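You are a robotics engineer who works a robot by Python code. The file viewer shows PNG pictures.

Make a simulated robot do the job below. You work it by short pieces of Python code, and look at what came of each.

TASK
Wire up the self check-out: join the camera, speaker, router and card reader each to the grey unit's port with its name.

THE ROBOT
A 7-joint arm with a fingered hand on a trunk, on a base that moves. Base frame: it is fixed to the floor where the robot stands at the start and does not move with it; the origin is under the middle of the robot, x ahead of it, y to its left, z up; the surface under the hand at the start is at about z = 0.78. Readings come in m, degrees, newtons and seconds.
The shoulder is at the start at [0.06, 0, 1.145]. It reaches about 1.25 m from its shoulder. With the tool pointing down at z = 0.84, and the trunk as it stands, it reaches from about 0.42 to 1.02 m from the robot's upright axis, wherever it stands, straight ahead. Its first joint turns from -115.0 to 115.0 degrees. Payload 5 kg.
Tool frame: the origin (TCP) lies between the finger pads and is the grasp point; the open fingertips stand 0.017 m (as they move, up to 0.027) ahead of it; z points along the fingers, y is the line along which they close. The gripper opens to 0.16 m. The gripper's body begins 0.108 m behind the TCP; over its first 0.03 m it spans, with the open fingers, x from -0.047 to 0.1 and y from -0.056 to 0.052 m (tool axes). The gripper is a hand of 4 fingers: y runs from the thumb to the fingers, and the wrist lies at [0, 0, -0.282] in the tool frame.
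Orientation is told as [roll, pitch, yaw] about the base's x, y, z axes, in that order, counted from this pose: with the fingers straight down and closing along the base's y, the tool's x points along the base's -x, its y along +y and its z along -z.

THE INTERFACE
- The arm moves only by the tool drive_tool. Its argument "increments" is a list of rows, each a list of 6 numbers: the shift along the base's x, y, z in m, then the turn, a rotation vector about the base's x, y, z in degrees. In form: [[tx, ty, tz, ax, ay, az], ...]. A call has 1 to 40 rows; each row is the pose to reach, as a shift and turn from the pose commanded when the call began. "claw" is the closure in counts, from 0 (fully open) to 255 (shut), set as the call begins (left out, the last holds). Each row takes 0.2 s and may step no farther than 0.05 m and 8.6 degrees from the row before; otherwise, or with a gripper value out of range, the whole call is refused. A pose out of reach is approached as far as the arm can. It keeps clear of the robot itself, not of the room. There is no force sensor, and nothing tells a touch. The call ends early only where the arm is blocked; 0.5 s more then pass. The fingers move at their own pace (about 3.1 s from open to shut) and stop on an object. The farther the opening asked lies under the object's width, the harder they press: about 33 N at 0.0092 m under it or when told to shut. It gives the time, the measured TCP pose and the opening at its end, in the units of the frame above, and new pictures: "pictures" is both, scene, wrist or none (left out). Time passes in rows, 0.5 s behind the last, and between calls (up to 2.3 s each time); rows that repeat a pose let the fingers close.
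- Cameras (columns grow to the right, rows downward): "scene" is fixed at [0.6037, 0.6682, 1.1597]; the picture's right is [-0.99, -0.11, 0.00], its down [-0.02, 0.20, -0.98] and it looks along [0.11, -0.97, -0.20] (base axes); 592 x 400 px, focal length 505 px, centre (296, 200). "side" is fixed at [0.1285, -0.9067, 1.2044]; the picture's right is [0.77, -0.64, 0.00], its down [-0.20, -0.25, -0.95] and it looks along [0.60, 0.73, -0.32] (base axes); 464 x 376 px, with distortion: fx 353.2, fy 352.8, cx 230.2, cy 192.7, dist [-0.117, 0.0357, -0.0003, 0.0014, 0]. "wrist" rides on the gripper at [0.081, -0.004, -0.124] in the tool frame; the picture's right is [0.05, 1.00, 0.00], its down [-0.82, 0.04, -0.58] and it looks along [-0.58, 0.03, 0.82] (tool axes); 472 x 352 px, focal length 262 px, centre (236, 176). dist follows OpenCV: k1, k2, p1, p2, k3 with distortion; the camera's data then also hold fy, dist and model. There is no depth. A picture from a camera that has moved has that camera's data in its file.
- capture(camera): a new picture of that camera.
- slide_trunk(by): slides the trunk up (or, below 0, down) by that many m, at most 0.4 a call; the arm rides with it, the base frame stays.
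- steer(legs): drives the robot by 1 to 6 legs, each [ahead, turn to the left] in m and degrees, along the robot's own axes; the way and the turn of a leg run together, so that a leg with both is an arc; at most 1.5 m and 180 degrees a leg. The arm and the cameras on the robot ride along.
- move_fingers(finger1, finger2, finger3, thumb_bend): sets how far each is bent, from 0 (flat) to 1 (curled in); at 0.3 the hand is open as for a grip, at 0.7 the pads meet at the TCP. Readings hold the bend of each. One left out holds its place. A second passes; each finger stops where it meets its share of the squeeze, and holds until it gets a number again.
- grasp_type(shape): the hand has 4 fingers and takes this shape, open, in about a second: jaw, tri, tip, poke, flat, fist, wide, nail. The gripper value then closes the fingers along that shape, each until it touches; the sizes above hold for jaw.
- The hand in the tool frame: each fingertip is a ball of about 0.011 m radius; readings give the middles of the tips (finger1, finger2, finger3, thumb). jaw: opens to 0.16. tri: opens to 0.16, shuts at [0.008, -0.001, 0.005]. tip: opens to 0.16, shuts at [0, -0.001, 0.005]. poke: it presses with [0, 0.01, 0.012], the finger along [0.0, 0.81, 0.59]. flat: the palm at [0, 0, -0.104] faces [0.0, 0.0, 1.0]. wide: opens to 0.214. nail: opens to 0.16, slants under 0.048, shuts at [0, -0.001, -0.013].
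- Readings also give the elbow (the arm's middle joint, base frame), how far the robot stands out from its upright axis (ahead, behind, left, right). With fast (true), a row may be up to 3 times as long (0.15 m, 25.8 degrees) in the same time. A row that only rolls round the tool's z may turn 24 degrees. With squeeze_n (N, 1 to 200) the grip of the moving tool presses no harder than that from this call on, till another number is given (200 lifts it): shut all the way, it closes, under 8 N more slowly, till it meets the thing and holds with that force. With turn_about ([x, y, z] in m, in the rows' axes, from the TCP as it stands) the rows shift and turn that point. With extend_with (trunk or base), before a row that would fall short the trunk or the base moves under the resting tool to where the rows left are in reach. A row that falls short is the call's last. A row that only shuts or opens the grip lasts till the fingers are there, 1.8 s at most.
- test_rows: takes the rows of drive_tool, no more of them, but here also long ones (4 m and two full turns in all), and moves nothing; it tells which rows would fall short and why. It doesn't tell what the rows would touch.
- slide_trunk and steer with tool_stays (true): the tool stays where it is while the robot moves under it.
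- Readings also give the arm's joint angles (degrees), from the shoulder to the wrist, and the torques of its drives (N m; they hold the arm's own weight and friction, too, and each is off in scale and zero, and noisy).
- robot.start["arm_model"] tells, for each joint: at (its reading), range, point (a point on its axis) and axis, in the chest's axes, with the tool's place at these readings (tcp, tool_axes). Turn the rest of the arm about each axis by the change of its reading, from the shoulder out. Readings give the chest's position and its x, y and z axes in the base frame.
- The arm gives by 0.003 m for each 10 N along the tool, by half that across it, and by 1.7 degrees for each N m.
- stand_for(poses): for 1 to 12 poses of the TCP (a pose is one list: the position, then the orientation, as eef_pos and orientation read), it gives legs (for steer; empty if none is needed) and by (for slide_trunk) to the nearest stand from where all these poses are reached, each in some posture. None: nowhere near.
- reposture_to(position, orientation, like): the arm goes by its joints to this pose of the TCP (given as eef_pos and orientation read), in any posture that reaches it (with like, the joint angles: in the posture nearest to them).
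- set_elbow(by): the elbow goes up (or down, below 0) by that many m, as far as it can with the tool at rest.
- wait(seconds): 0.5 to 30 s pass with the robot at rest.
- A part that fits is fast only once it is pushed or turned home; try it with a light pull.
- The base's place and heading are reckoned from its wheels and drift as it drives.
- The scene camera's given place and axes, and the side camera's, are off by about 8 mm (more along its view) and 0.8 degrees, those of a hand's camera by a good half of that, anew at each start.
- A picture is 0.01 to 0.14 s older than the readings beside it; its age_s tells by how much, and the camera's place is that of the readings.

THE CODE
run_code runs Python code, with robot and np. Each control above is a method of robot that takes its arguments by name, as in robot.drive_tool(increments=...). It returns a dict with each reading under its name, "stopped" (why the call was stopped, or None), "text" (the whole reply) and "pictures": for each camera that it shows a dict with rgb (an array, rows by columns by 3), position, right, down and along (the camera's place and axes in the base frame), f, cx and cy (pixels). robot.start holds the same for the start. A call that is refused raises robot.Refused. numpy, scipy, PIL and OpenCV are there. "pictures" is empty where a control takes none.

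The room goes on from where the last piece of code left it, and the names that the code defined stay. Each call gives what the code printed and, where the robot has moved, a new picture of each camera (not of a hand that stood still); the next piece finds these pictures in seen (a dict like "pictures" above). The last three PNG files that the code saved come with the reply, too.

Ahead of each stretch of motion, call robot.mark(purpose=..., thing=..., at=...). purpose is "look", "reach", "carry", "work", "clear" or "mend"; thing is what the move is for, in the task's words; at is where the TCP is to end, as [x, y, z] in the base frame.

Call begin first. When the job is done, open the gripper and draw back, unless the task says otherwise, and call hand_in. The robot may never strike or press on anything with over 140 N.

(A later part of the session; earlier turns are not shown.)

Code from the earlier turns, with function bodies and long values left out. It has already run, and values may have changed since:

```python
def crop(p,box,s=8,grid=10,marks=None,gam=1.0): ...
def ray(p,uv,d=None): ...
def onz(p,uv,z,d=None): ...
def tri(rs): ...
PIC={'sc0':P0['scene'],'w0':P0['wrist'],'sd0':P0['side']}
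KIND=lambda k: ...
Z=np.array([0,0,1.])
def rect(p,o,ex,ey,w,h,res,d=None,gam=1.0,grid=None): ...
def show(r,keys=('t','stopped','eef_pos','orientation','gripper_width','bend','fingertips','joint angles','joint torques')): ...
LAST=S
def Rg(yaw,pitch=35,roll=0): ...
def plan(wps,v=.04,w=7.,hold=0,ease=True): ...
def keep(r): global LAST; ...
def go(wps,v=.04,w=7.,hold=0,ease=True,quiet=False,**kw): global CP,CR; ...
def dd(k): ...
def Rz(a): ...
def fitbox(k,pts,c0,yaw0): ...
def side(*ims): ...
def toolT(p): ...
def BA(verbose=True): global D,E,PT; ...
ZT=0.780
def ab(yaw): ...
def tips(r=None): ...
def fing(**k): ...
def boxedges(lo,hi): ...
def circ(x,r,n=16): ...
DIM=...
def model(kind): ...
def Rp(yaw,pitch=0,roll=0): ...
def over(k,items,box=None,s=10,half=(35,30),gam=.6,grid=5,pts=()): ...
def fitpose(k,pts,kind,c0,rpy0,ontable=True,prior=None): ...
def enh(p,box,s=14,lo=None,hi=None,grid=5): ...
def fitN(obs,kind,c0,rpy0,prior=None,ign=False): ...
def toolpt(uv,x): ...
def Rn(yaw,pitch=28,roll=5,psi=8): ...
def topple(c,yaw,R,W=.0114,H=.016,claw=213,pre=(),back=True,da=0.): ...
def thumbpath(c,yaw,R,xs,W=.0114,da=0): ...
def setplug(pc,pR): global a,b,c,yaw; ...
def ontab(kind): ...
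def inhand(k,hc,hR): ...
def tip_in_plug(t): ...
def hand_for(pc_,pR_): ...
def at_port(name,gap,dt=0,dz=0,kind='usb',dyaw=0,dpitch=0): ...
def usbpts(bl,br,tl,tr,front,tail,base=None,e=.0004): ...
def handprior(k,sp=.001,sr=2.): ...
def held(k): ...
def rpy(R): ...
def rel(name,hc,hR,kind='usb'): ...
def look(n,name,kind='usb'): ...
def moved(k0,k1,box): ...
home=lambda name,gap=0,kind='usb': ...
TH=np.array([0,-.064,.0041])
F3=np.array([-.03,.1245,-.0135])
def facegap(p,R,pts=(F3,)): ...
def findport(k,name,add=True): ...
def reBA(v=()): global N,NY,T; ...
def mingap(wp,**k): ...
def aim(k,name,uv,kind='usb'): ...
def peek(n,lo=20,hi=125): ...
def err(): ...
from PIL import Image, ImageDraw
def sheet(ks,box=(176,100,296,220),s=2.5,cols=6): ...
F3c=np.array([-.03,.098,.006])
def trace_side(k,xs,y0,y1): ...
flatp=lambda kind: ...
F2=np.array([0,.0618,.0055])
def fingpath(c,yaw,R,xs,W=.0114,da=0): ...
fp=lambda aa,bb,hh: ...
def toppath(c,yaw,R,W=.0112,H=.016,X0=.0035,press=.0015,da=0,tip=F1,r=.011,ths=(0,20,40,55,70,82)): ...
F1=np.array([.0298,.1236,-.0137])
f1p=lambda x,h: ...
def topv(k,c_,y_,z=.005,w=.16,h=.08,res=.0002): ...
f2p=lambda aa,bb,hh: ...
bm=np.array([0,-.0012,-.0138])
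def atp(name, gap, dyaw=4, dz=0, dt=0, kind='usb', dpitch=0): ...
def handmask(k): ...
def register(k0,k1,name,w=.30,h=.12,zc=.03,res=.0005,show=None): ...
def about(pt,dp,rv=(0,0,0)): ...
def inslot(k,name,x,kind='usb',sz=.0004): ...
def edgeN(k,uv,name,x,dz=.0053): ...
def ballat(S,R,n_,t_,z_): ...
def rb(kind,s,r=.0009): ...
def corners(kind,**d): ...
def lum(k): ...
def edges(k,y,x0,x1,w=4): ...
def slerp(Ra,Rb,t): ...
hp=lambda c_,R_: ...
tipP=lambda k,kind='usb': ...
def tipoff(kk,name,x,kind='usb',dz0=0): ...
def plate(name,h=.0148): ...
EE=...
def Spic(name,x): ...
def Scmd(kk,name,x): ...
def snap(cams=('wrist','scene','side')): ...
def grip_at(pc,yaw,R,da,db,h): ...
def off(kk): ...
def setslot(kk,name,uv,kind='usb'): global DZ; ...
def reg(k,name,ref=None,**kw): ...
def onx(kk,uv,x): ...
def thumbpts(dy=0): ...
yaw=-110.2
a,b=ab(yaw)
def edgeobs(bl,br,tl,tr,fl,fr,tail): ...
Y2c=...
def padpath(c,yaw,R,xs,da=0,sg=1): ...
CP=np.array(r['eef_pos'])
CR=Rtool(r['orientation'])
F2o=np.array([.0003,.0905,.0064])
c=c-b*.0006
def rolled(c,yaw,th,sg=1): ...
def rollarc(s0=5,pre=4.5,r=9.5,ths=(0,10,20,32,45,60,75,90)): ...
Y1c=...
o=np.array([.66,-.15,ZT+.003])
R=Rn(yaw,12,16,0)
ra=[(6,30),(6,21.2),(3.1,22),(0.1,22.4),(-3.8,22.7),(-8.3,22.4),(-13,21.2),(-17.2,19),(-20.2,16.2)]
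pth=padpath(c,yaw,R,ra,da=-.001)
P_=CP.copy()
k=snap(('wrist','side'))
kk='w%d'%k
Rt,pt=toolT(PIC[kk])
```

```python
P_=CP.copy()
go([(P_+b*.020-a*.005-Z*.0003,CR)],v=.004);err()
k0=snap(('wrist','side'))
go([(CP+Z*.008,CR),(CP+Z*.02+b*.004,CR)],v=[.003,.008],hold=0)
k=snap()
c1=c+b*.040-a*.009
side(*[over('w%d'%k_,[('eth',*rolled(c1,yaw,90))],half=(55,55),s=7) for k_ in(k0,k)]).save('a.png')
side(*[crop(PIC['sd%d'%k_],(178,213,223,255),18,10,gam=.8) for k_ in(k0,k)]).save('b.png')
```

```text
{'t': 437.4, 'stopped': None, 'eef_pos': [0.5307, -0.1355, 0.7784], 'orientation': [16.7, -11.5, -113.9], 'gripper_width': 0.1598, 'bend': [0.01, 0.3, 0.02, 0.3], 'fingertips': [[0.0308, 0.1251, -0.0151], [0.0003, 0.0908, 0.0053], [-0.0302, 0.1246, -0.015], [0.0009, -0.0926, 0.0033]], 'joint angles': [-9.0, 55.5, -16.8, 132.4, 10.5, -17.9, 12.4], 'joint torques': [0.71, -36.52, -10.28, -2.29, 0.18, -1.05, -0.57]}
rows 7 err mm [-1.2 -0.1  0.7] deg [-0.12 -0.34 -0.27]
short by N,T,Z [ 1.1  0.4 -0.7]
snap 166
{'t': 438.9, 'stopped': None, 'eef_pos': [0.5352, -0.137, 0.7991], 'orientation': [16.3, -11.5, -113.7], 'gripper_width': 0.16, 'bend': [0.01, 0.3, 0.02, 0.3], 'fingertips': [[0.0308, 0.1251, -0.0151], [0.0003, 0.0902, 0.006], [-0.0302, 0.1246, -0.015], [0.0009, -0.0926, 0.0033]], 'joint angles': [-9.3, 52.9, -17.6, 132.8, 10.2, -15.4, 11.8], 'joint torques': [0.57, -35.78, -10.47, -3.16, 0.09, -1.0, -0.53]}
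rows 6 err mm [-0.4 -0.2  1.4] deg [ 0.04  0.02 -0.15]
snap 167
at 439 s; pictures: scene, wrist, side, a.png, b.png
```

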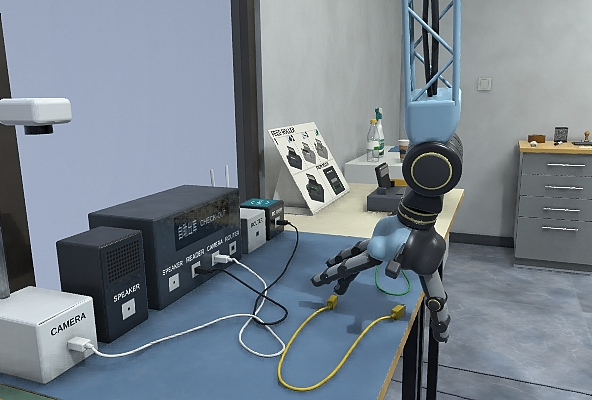

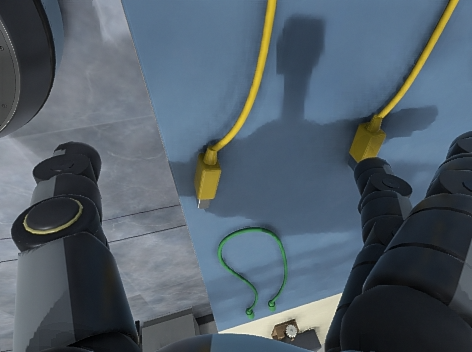

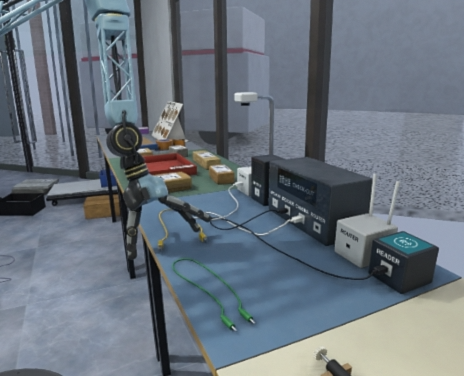

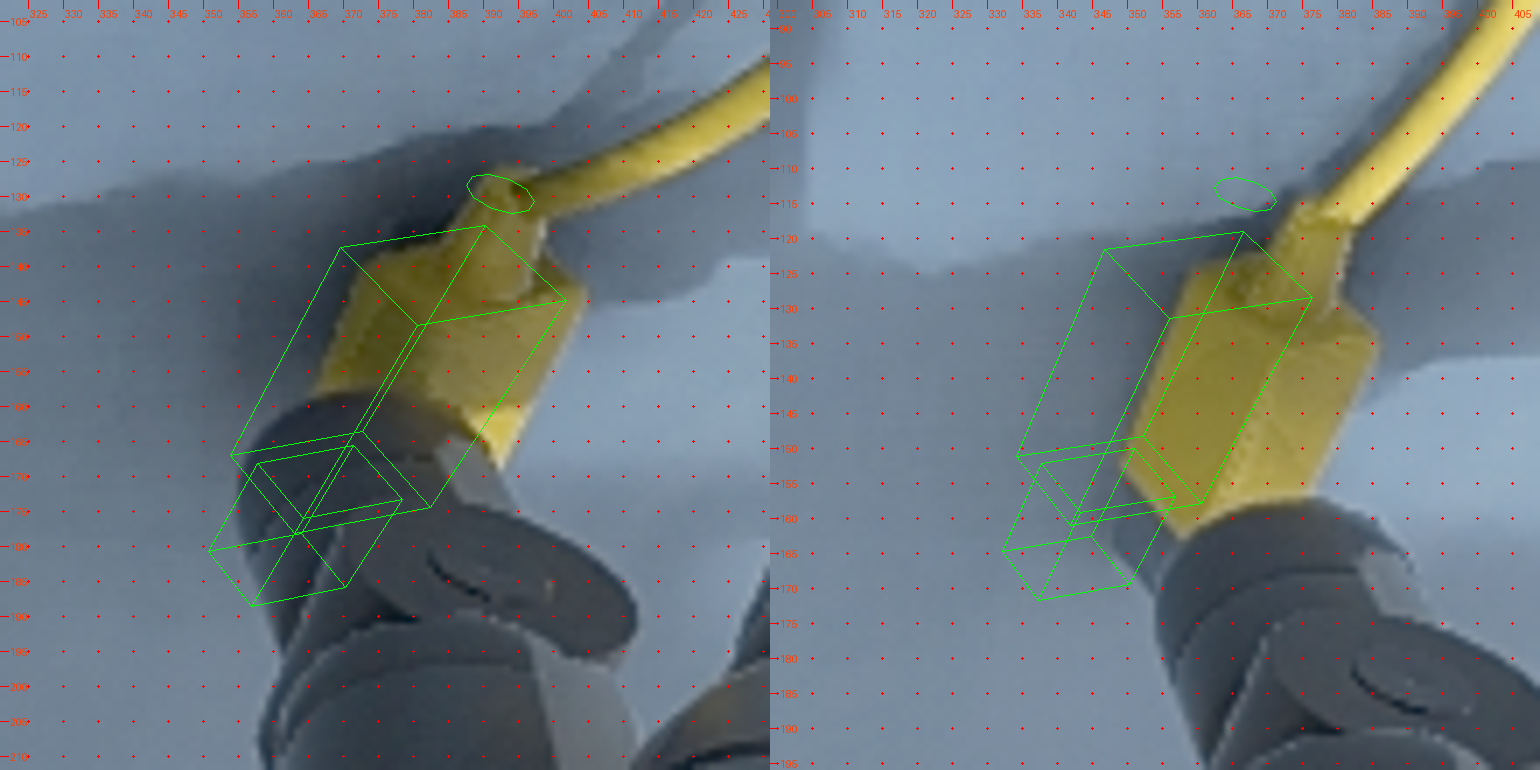

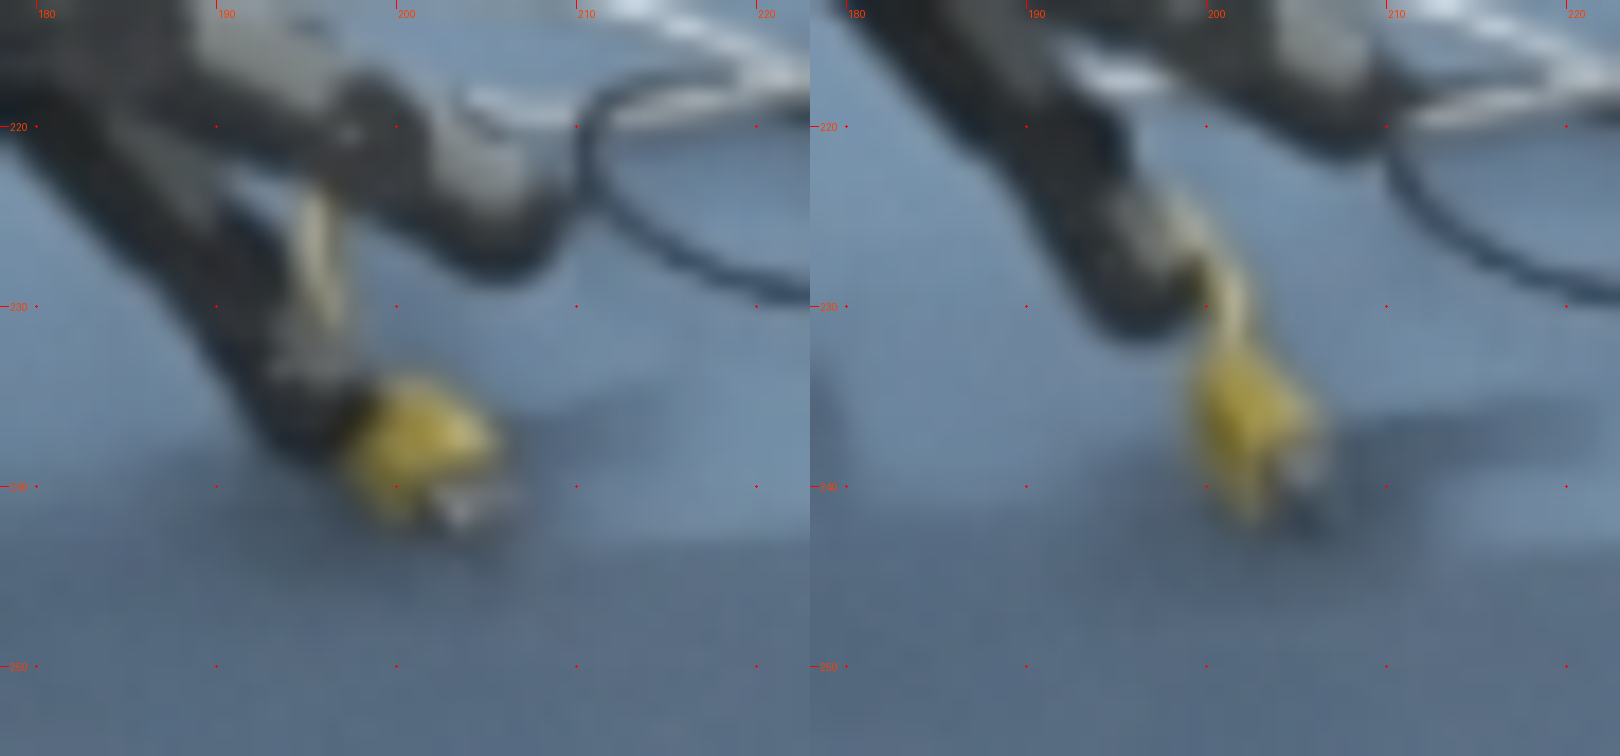

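```python
import inspect
k=snap(['wrist','scene','side'])
print(k, CP, rpy(CR) if callable(rpy) else None)
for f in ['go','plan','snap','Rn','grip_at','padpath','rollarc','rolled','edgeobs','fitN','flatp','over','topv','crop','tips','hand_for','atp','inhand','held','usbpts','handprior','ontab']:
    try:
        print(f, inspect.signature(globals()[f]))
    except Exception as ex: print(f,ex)
print(DIM)
from PIL import Image
Image.fromarray(PIC['w%d'%k]['rgb']).resize((1416,1056),Image.LANCZOS).save('a.png')
Image.fromarray(PIC['sd%d'%k]['rgb']).resize((1392,1128),Image.LANCZOS).save('b.png')
Image.fromarray(PIC['sc%d'%k]['rgb']).resize((1480,1000),Image.LANCZOS).save('c.png')
```

```text
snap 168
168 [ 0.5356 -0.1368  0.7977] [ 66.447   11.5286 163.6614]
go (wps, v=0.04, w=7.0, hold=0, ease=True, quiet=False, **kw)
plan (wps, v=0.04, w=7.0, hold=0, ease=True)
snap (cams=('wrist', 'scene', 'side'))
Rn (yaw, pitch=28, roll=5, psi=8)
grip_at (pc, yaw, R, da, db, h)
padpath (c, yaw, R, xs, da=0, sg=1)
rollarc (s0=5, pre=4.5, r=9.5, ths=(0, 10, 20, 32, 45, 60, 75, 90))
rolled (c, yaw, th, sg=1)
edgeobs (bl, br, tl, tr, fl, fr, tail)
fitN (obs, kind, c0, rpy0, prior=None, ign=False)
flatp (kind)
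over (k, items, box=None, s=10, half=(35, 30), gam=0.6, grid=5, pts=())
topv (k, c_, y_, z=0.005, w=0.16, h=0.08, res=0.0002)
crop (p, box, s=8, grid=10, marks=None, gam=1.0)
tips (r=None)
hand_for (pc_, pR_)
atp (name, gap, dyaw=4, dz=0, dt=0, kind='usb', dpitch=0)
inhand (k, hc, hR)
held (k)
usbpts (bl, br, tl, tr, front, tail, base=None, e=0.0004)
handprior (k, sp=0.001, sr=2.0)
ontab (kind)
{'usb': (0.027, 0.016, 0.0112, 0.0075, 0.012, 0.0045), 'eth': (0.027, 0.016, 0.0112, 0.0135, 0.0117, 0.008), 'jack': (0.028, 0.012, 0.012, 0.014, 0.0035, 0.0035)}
at 439 s; pictures: a.png, b.png, c.png
```

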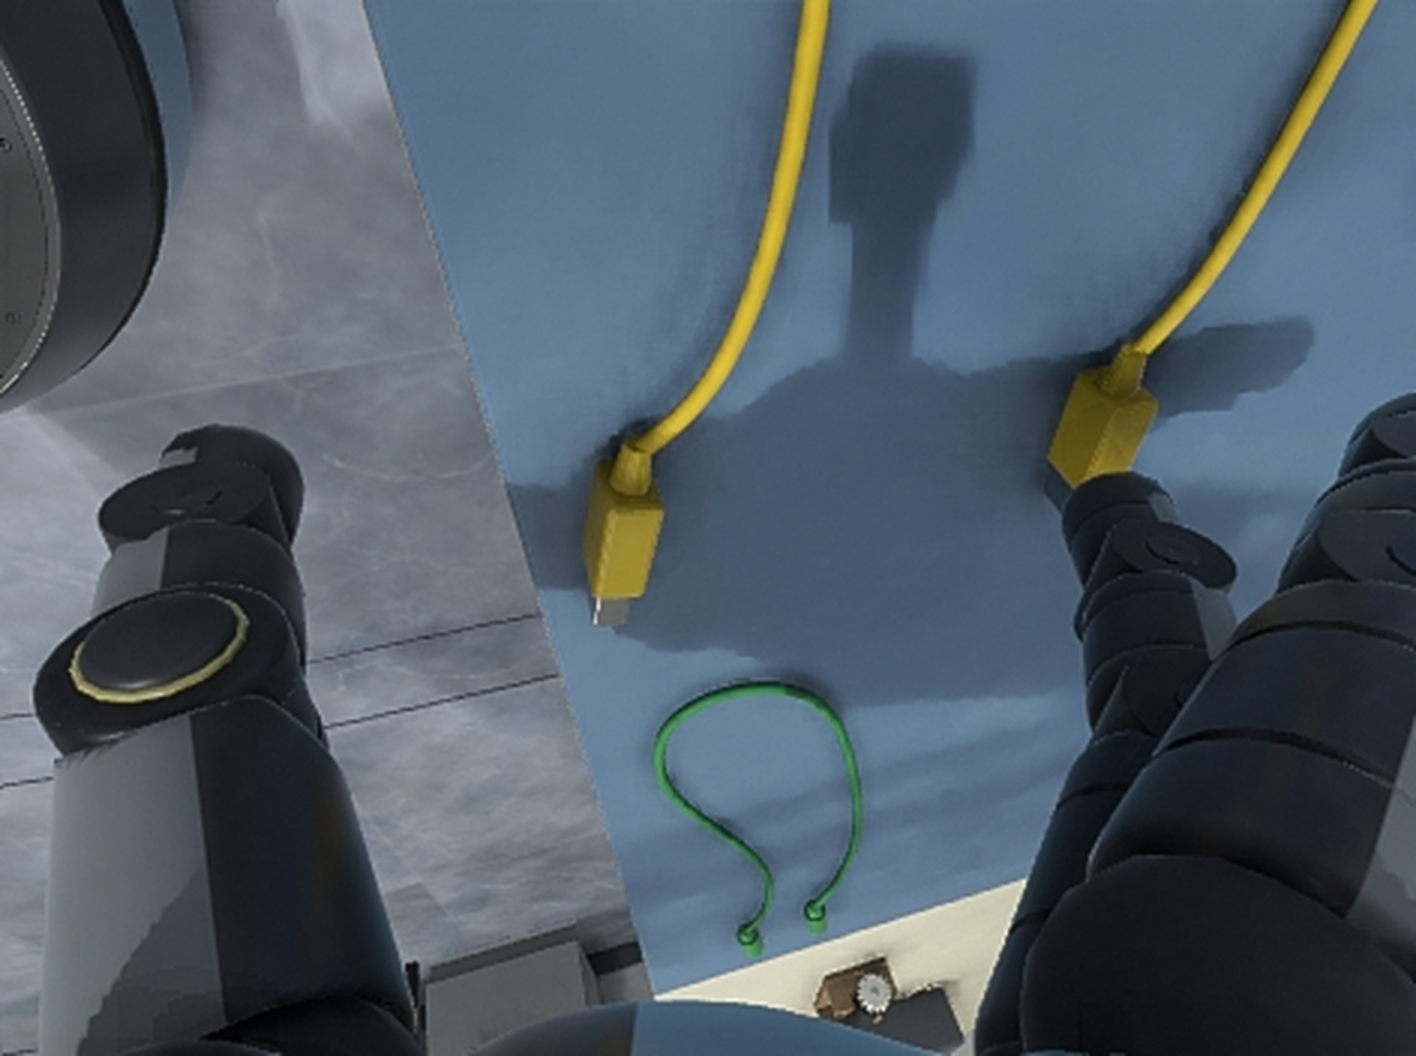

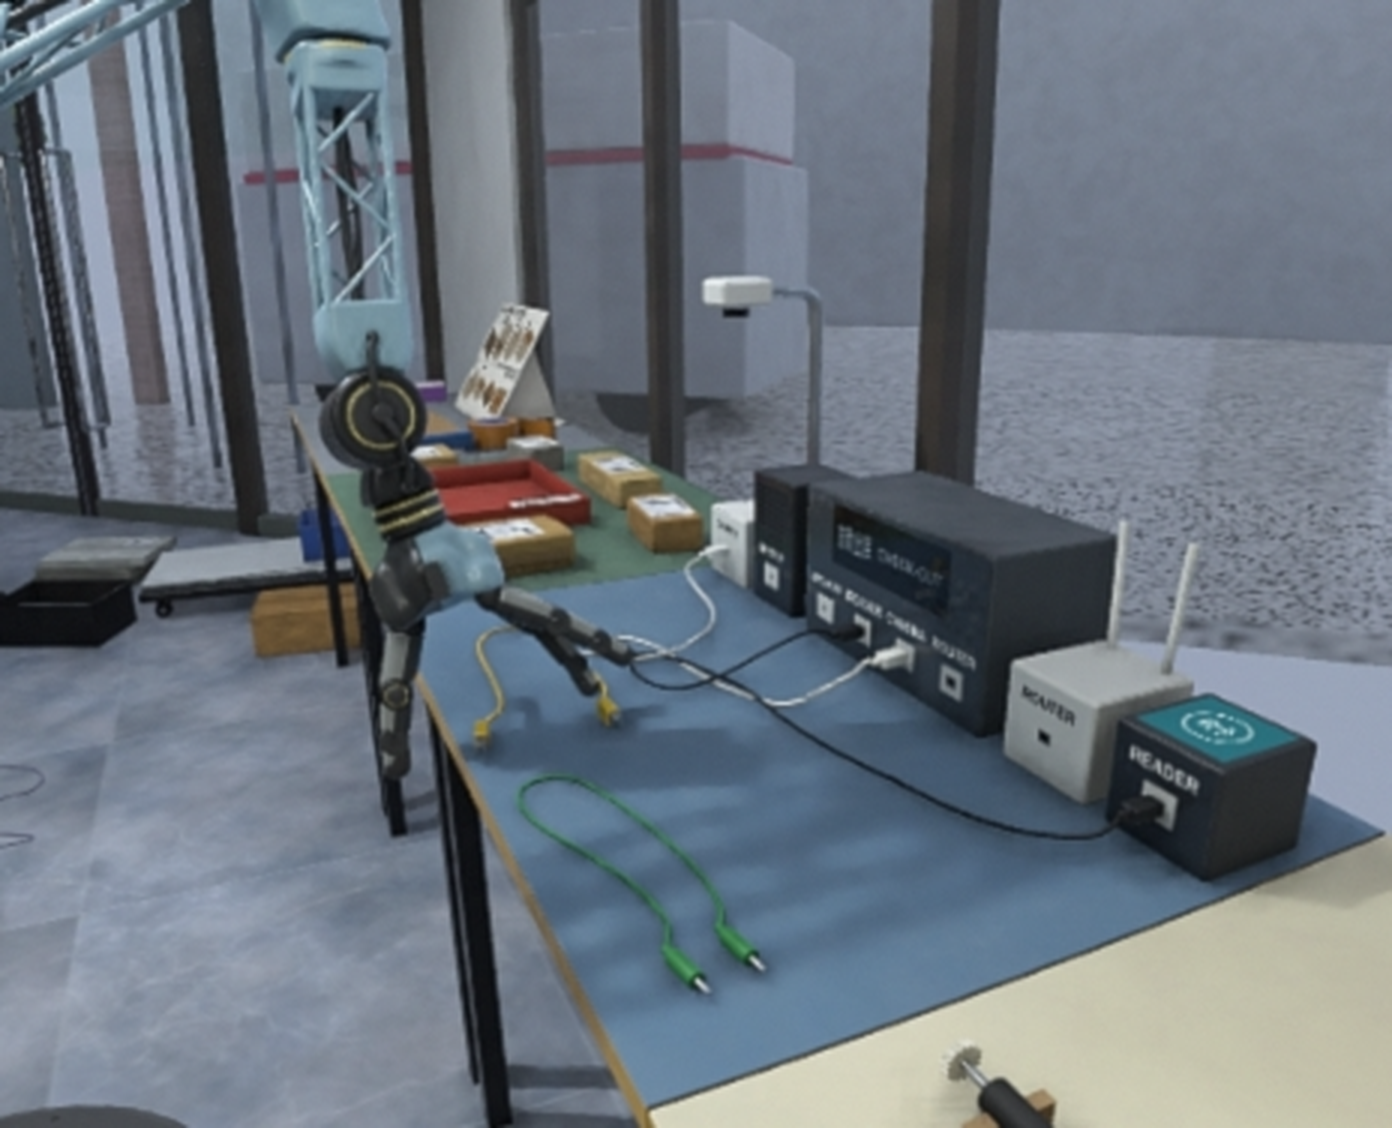

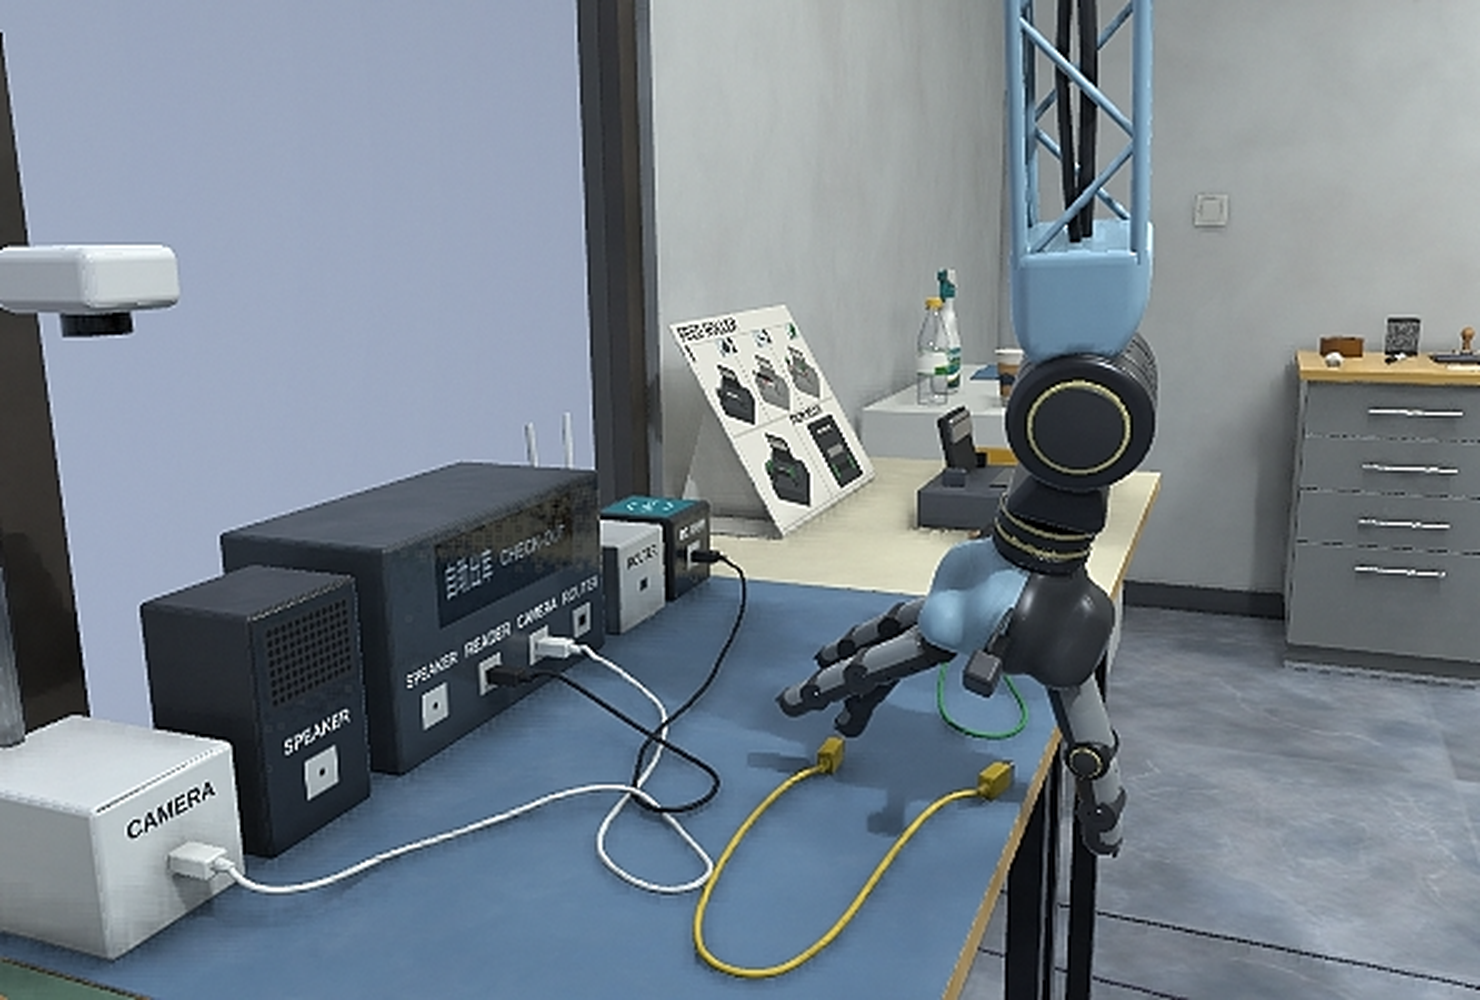

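```python
print(type(EE), list(EE.items())[-1] if isinstance(EE,dict) else None)
print({k_:(v if not hasattr(v,'shape') else v.shape) for k_,v in PIC['w168'].items()})
print([x for x in LAST.keys()])
print(bm,TH,F1,F2,F2o,F3,F3c)
ks=[k_ for k_ in range(0,169) if 'w%d'%k_ in PIC]
ims=[Image.fromarray(PIC['w%d'%k_]['rgb']).crop((156,120,316,240)) for k_ in ks]
from PIL import ImageDraw
cols=13
sheet=Image.new('RGB',(cols*160,((len(ims)+cols-1)//cols)*120))
for i,(k_,im) in enumerate(zip(ks,ims)):
    d=ImageDraw.Draw(im); d.text((2,2),str(k_),fill=(255,0,0))
    sheet.paste(im,((i%cols)*160,(i//cols)*120))
sheet.save('a.png'); print(sheet.size)
```

```text
<class 'dict'> ('w168', (0.5352, -0.137, 0.7991))
{'position': (3,), 'right': (3,), 'down': (3,), 'along': (3,), 'f': 261.6, 'cx': 236.0, 'cy': 176.0, 'age_s': 0.025, 'rgb': (352, 472, 3)}
['stopped', 'text', 't', 'eef_pos', 'orientation', 'gripper_width', 'shape', 'bend', 'fingertips', 'joint angles', 'joint torques', 'elbow', "joints allow a turn about the tool's z of", 'trunk travel left (down, up)', 'robot x, y, heading', 'stands out', 'chest position', 'chest axes', 'pictures']
[ 0.     -0.0012 -0.0138] [ 0.     -0.064   0.0041] [ 0.0298  0.1236 -0.0137] [0.     0.0618 0.0055] [0.0003 0.0905 0.0064] [-0.03    0.1245 -0.0135] [-0.03   0.098  0.006]
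(2080, 1560)
at 439 s; pictures: none, as the robot has not moved
```

View /tmp/a.png

```text
The path /tmp/a.png does not exist. Please provide a valid path.
```

```python
import os
print(os.getcwd())
sheet.resize((1664,1248),Image.LANCZOS).save('a.png')
print(LAST['text'])
```

```text
/workdir/runs/start0
t: 438.9
eef_pos: [0.5352, -0.137, 0.7991]
orientation: [16.3, -11.5, -113.7]
gripper_width: 0.16
shape: nail
bend: [0.01, 0.3, 0.02, 0.3]
fingertips: [[0.0308, 0.1251, -0.0151], [0.0003, 0.0902, 0.006], [-0.0302, 0.1246, -0.015], [0.0009, -0.0926, 0.0033]]
joint angles: [-9.3, 52.9, -17.6, 132.8, 10.2, -15.4, 11.8]
joint torques: [0.57, -35.78, -10.47, -3.16, 0.09, -1.0, -0.53]
elbow: [0.4782, 0.0539, 1.5134]
joints allow a turn about the tool's z of: [270.0, -290.0]
trunk travel left (down, up): [-0.6, 0.39]
robot x, y, heading: [-0.0018, -0.0005, -0.1]
stands out: [0.675, 0.31, 0.35, 0.35]
chest position: [-0.0004, -0.0001, 1.2436]
chest axes: [[1.0, 0.0, -0.0001], [0.0, 1.0, -0.0001], [0.0001, 0.0001, 1.0]]
at 439 s; pictures: a.png
```

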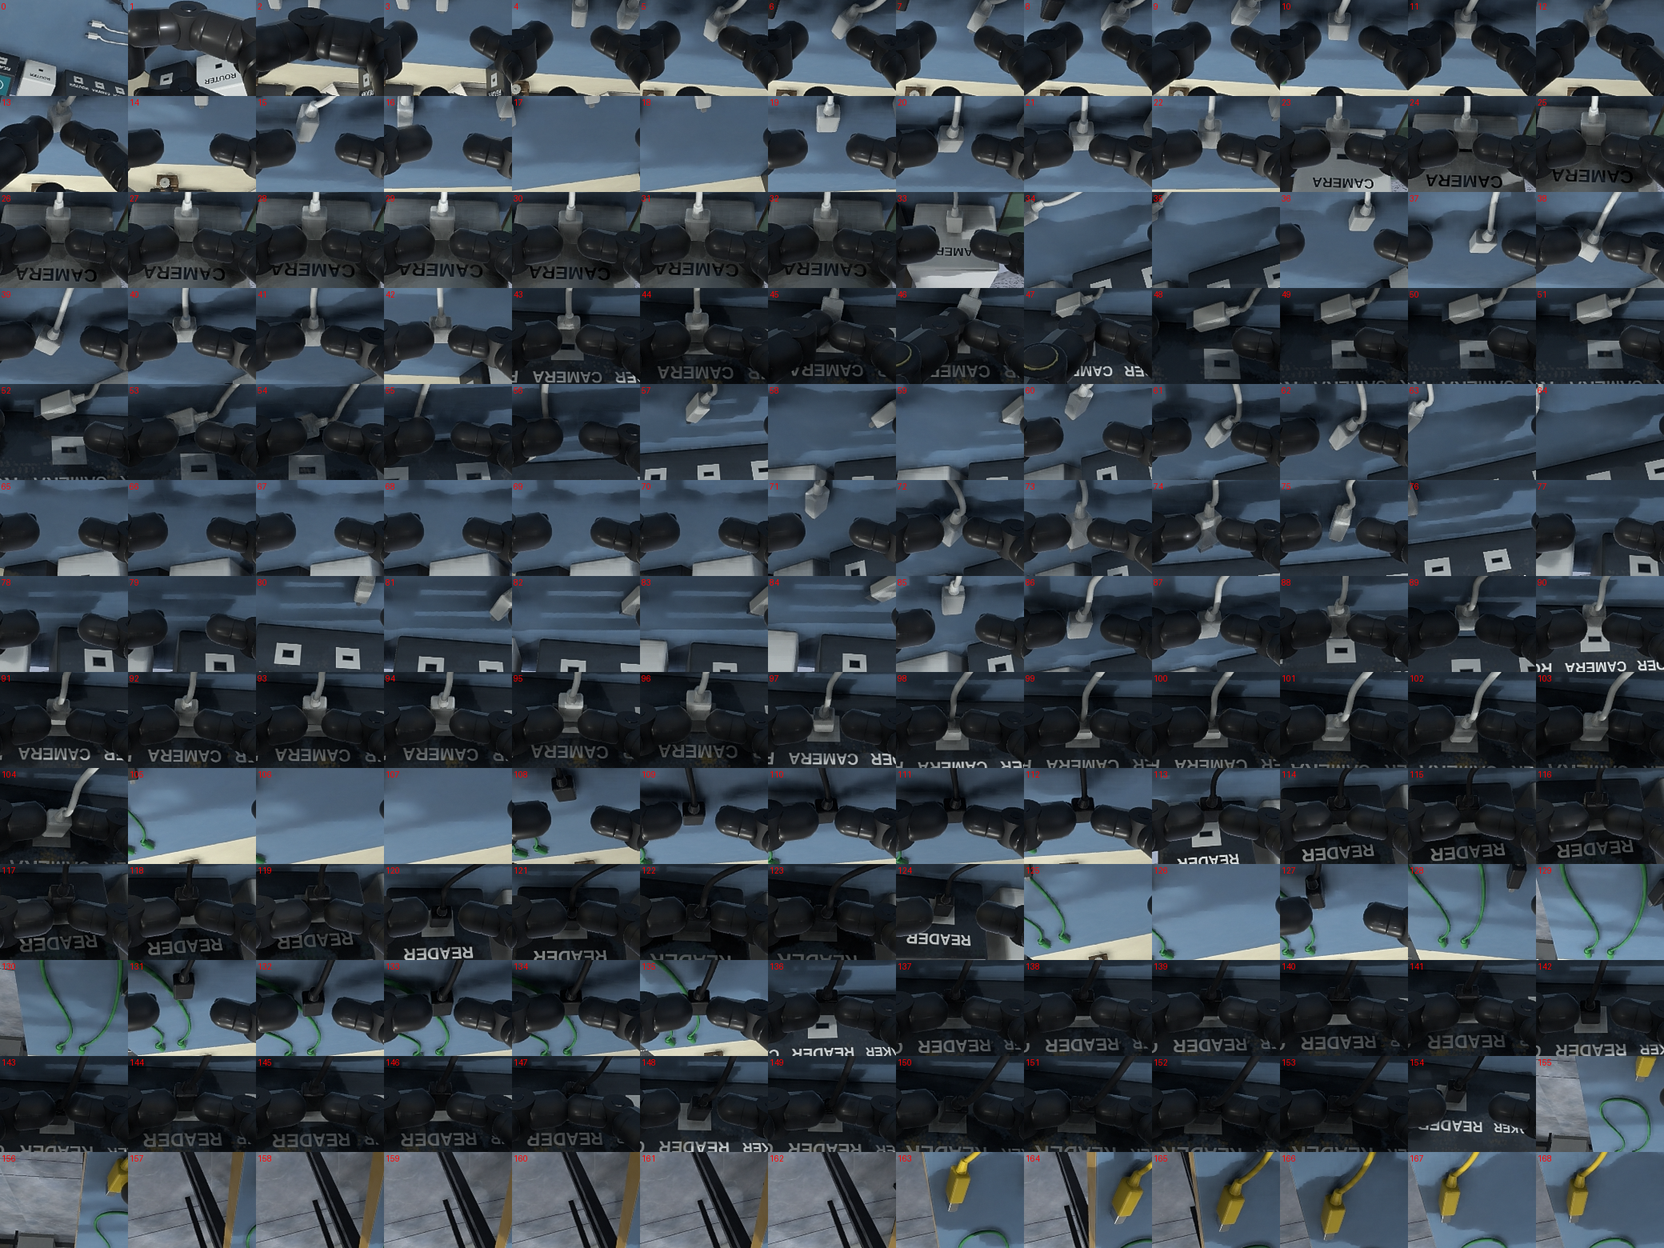

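```python
def z_(k_,box,s=6,g=.55):
    a_=PIC['w%d'%k_]['rgb'][box[1]:box[3],box[0]:box[2]].astype(float)/255
    return Image.fromarray((a_**g*255).astype('uint8')).resize(((box[2]-box[0])*s,(box[3]-box[1])*s),Image.BICUBIC)
sh=Image.new('RGB',(1440,1440))
for i,k_ in enumerate([4,19,132]):
    sh.paste(z_(k_,(116,130,356,210)),(0,480*i))
sh.save('a.png')
sh=Image.new('RGB',(1440,720))
sh.paste(z_(168,(20,120,140,240)),(0,0)); sh.paste(z_(168,(330,110,450,230)),(720,0)); sh.save('b.png')
```

```text
at 439 s; pictures: a.png, b.png
```

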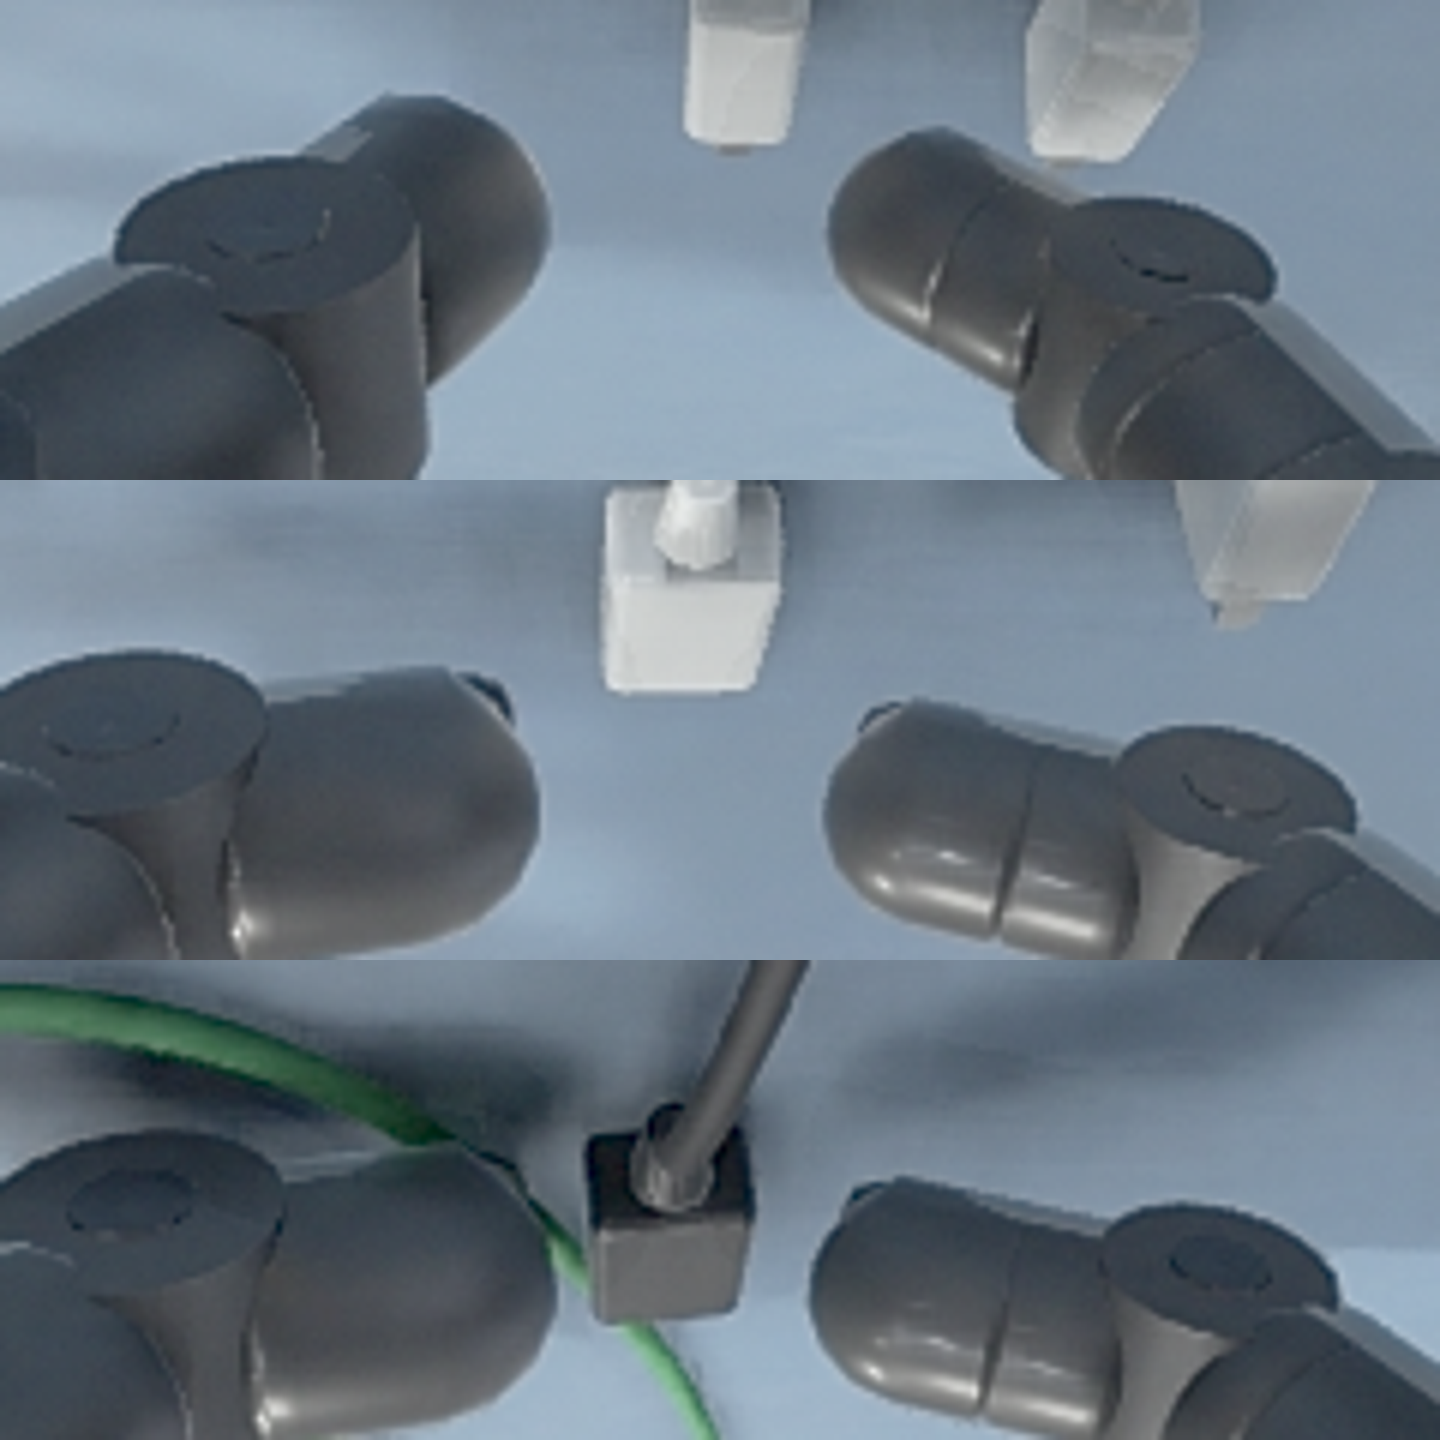

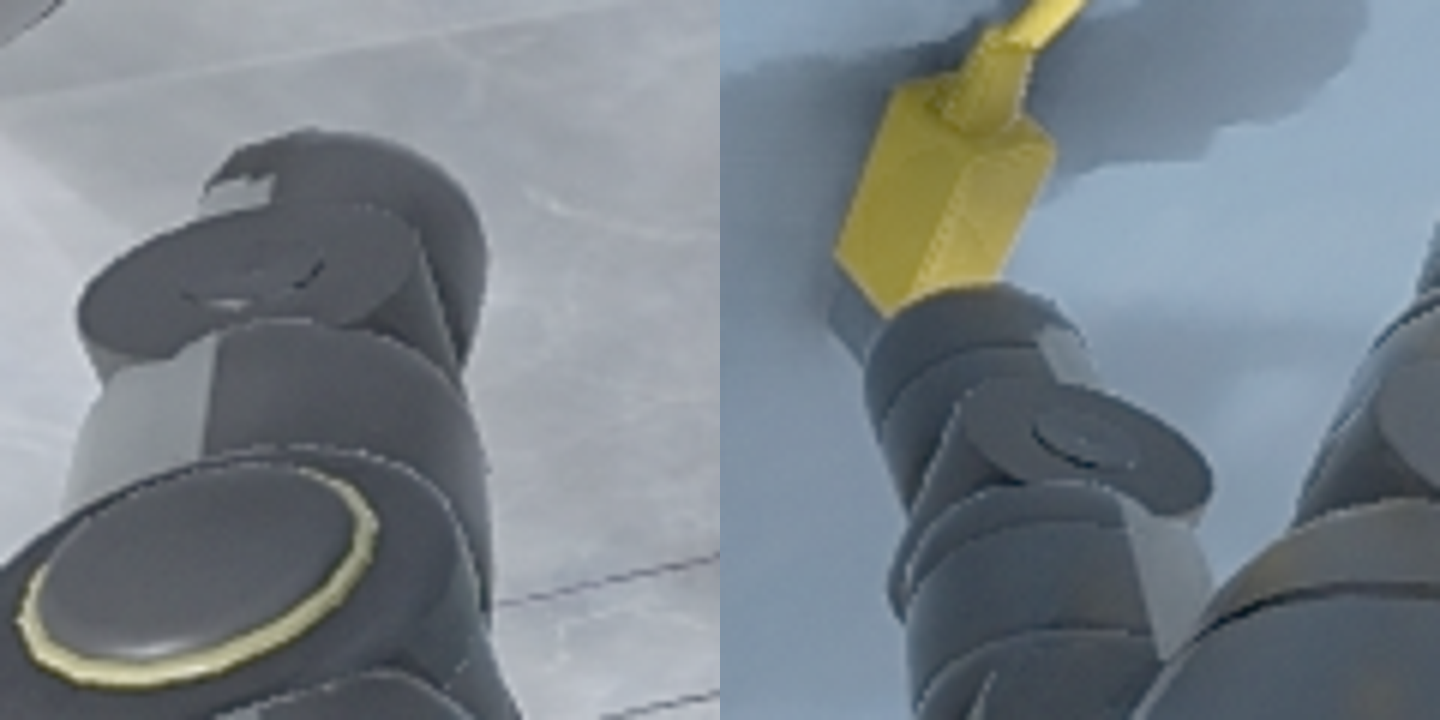

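```python
print(edgeobs((1,1),(2,2),(3,3),(4,4),(5,5),(6,6),(7,7)))
print(Y1c,Y2c)
import dis
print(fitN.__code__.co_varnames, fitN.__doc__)
print(flatp('eth'))
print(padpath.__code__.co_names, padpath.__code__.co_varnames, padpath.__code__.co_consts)
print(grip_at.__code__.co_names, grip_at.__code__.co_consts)
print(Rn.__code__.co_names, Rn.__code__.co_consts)
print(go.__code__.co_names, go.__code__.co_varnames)
print(Rn(0,0,0,0).round(2)); print(Rn(0,30,0,0).round(2)); print(Rn(0,0,30,0).round(2)); print(Rn(0,30,30,0).round(2))
crop(PIC['w168'],(335,100,405,180),s=12,grid=5,gam=.7).save('a.png')
```

```text
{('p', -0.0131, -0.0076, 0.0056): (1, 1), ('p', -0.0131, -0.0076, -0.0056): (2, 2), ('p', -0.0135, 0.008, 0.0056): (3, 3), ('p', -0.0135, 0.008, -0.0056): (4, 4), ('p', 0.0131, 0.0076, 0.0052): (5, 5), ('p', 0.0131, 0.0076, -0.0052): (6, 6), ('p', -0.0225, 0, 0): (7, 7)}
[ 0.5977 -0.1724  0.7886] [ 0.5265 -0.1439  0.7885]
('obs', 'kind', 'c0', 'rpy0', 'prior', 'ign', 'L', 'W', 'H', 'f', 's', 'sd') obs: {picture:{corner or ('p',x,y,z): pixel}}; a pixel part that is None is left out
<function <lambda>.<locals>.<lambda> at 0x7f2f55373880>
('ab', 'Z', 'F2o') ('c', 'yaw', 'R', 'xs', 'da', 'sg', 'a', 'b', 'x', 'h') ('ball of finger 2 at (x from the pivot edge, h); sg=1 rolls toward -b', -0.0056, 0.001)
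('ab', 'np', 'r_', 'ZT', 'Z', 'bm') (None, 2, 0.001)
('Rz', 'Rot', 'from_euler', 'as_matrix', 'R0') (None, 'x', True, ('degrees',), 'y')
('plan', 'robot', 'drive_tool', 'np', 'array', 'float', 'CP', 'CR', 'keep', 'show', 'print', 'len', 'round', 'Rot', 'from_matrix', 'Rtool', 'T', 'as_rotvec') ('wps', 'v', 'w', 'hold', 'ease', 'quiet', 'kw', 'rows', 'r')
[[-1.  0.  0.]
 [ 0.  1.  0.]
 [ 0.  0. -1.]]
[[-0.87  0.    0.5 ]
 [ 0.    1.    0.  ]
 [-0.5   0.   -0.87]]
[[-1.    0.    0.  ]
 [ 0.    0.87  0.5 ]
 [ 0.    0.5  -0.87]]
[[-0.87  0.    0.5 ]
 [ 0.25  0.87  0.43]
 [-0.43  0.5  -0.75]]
at 439 s; pictures: a.png
```

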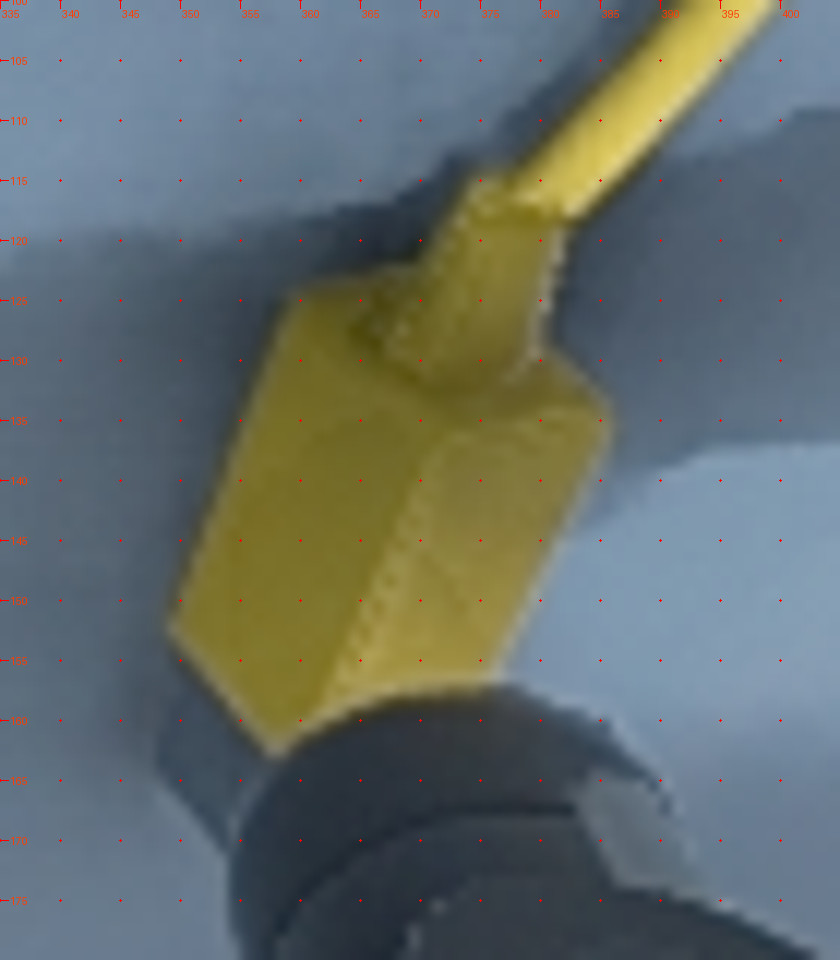

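```python
obs={'w168':{('p',-0.0131,-0.0076,0.0056):(358.8,124.3),('p',-0.0135,0.008,0.0056):(371.3,135.6),('p',-0.0135,0.008,-0.0056):(386.4,134.2),('p',0.0131,-0.0076,0.0056):(349,152.3),('p',-0.0225,0,0):(377.5,117.3)}}
r_=fitN(obs,'eth',np.array([.638,-.177,.788]),[-104,0,90],flatp('eth'))
print(r_)
```

```text
[   0.6338   -0.1773    0.7885 -105.5168   -1.5463   91.5463] sd [0.3 0.5 0.3 0.9 0.7 0.9] [-0.2 -0.6  1.2  2.2  1.  -0.9 -1.  -0.6 -1.  -0.1 -0.2  1.3 -1.3]
(array([ 0.6338, -0.1773,  0.7885]), array([[-0.2674, -0.0188, -0.9634],
       [-0.9632,  0.0332,  0.2667],
       [ 0.027 ,  0.9993, -0.027 ]]))
at 439 s; pictures: none, as the robot has not moved
```

```python
Y1c,Y1R=r_
c=Y1c; yaw=-105.5; a,b=ab(yaw)
R=Rn(yaw,22,32,0)
THs=np.array([0,-0.022,-0.015])
def thumb_at(c,yaw,R,da,u,h,tip=None):
    a,b=ab(yaw); P=np.r_[c[:2],ZT]+a*da*.001+b*u*.001+Z*h*.001
    return P-R@(THs if tip is None else tip)
p1=thumb_at(c,yaw,R,-4,3,38)
print(p1)
robot.mark(purpose='reach',thing='yellow router cable plug',at=[float(x) for x in p1])
go([(CP+np.array([0,0,.05]),slerp(CR,R,.2)),(p1+np.array([-.02,0,.03]),slerp(CR,R,.85)),(p1,R)],v=.06,w=15,claw=226)
print(LAST['fingertips'],LAST['gripper_width'])
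k=snap()
```

```text
[ 0.6613 -0.1866  0.8179]
{'t': 440.8, 'stopped': None, 'eef_pos': [0.657, -0.1865, 0.8241], 'orientation': [32.1, -19.1, -117.0], 'gripper_width': 0.0607, 'bend': [0.01, 0.62, 0.02, 0.51], 'fingertips': [[0.0308, 0.1251, -0.0151], [-0.0001, 0.0339, -0.0096], [-0.0302, 0.1246, -0.015], [0.0004, -0.0484, 0.0037]], 'joint angles': [-22.4, 60.2, -31.1, 122.4, 20.9, -17.1, 10.3], 'joint torques': [0.91, -34.46, -10.89, -8.13, 0.13, -1.8, -0.09]}
rows 7 err mm [-4.3  0.1  6.2] deg [ 0.3   1.84 -0.02]
[[0.0308, 0.1251, -0.0151], [-0.0001, 0.0339, -0.0096], [-0.0302, 0.1246, -0.015], [0.0004, -0.0484, 0.0037]] 0.0607
snap 169
at 442 s; pictures: scene, wrist, side
```

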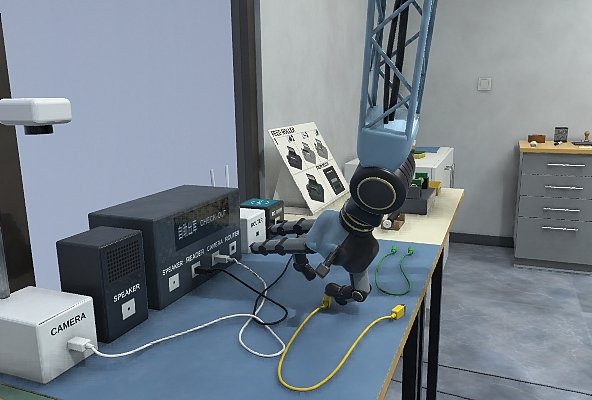

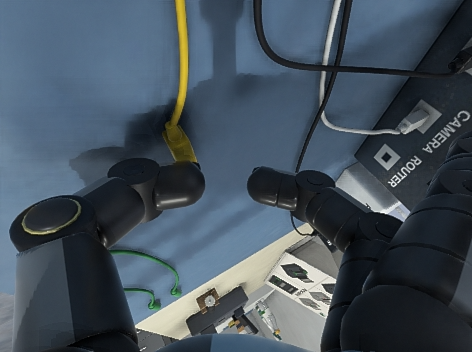

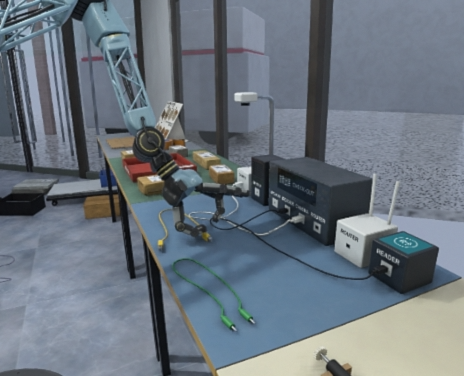

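```python
r=robot.wait(seconds=0.5); keep(r)
print(r['text'])
k=snap()
print(err())
crop(PIC['w%d'%k],(120,90,300,220),s=7,grid=10,gam=.6).save('a.png')
```

```text
t: 442.3
eef_pos: [0.6605, -0.1867, 0.8175]
orientation: [33.9, -18.7, -117.6]
gripper_width: 0.0194
shape: nail
bend: [0.01, 0.71, 0.01, 0.55]
fingertips: [[0.0308, 0.1251, -0.0151], [-0.0001, 0.0196, -0.0123], [-0.0302, 0.1246, -0.015], [0.0001, -0.0243, -0.0141]]
joint angles: [-22.2, 61.2, -30.7, 122.6, 21.4, -19.8, 11.2]
joint torques: [0.31, -38.97, -15.0, -4.92, 0.42, -1.42, -0.42]
elbow: [0.4886, 0.152, 1.4502]
trunk travel left (down, up): [-0.6, 0.39]
robot x, y, heading: [-0.0018, -0.0005, -0.1]
stands out: [0.787, 0.31, 0.35, 0.35]
chest position: [-0.0008, 0.0, 1.2438]
chest axes: [[1.0, 0.0, -0.0001], [0.0, 1.0, -0.0001], [0.0001, 0.0001, 1.0]]
snap 170
short by N,T,Z [0.7 0.3 0.4]
None
at 442 s; pictures: scene, wrist, side, a.png
```

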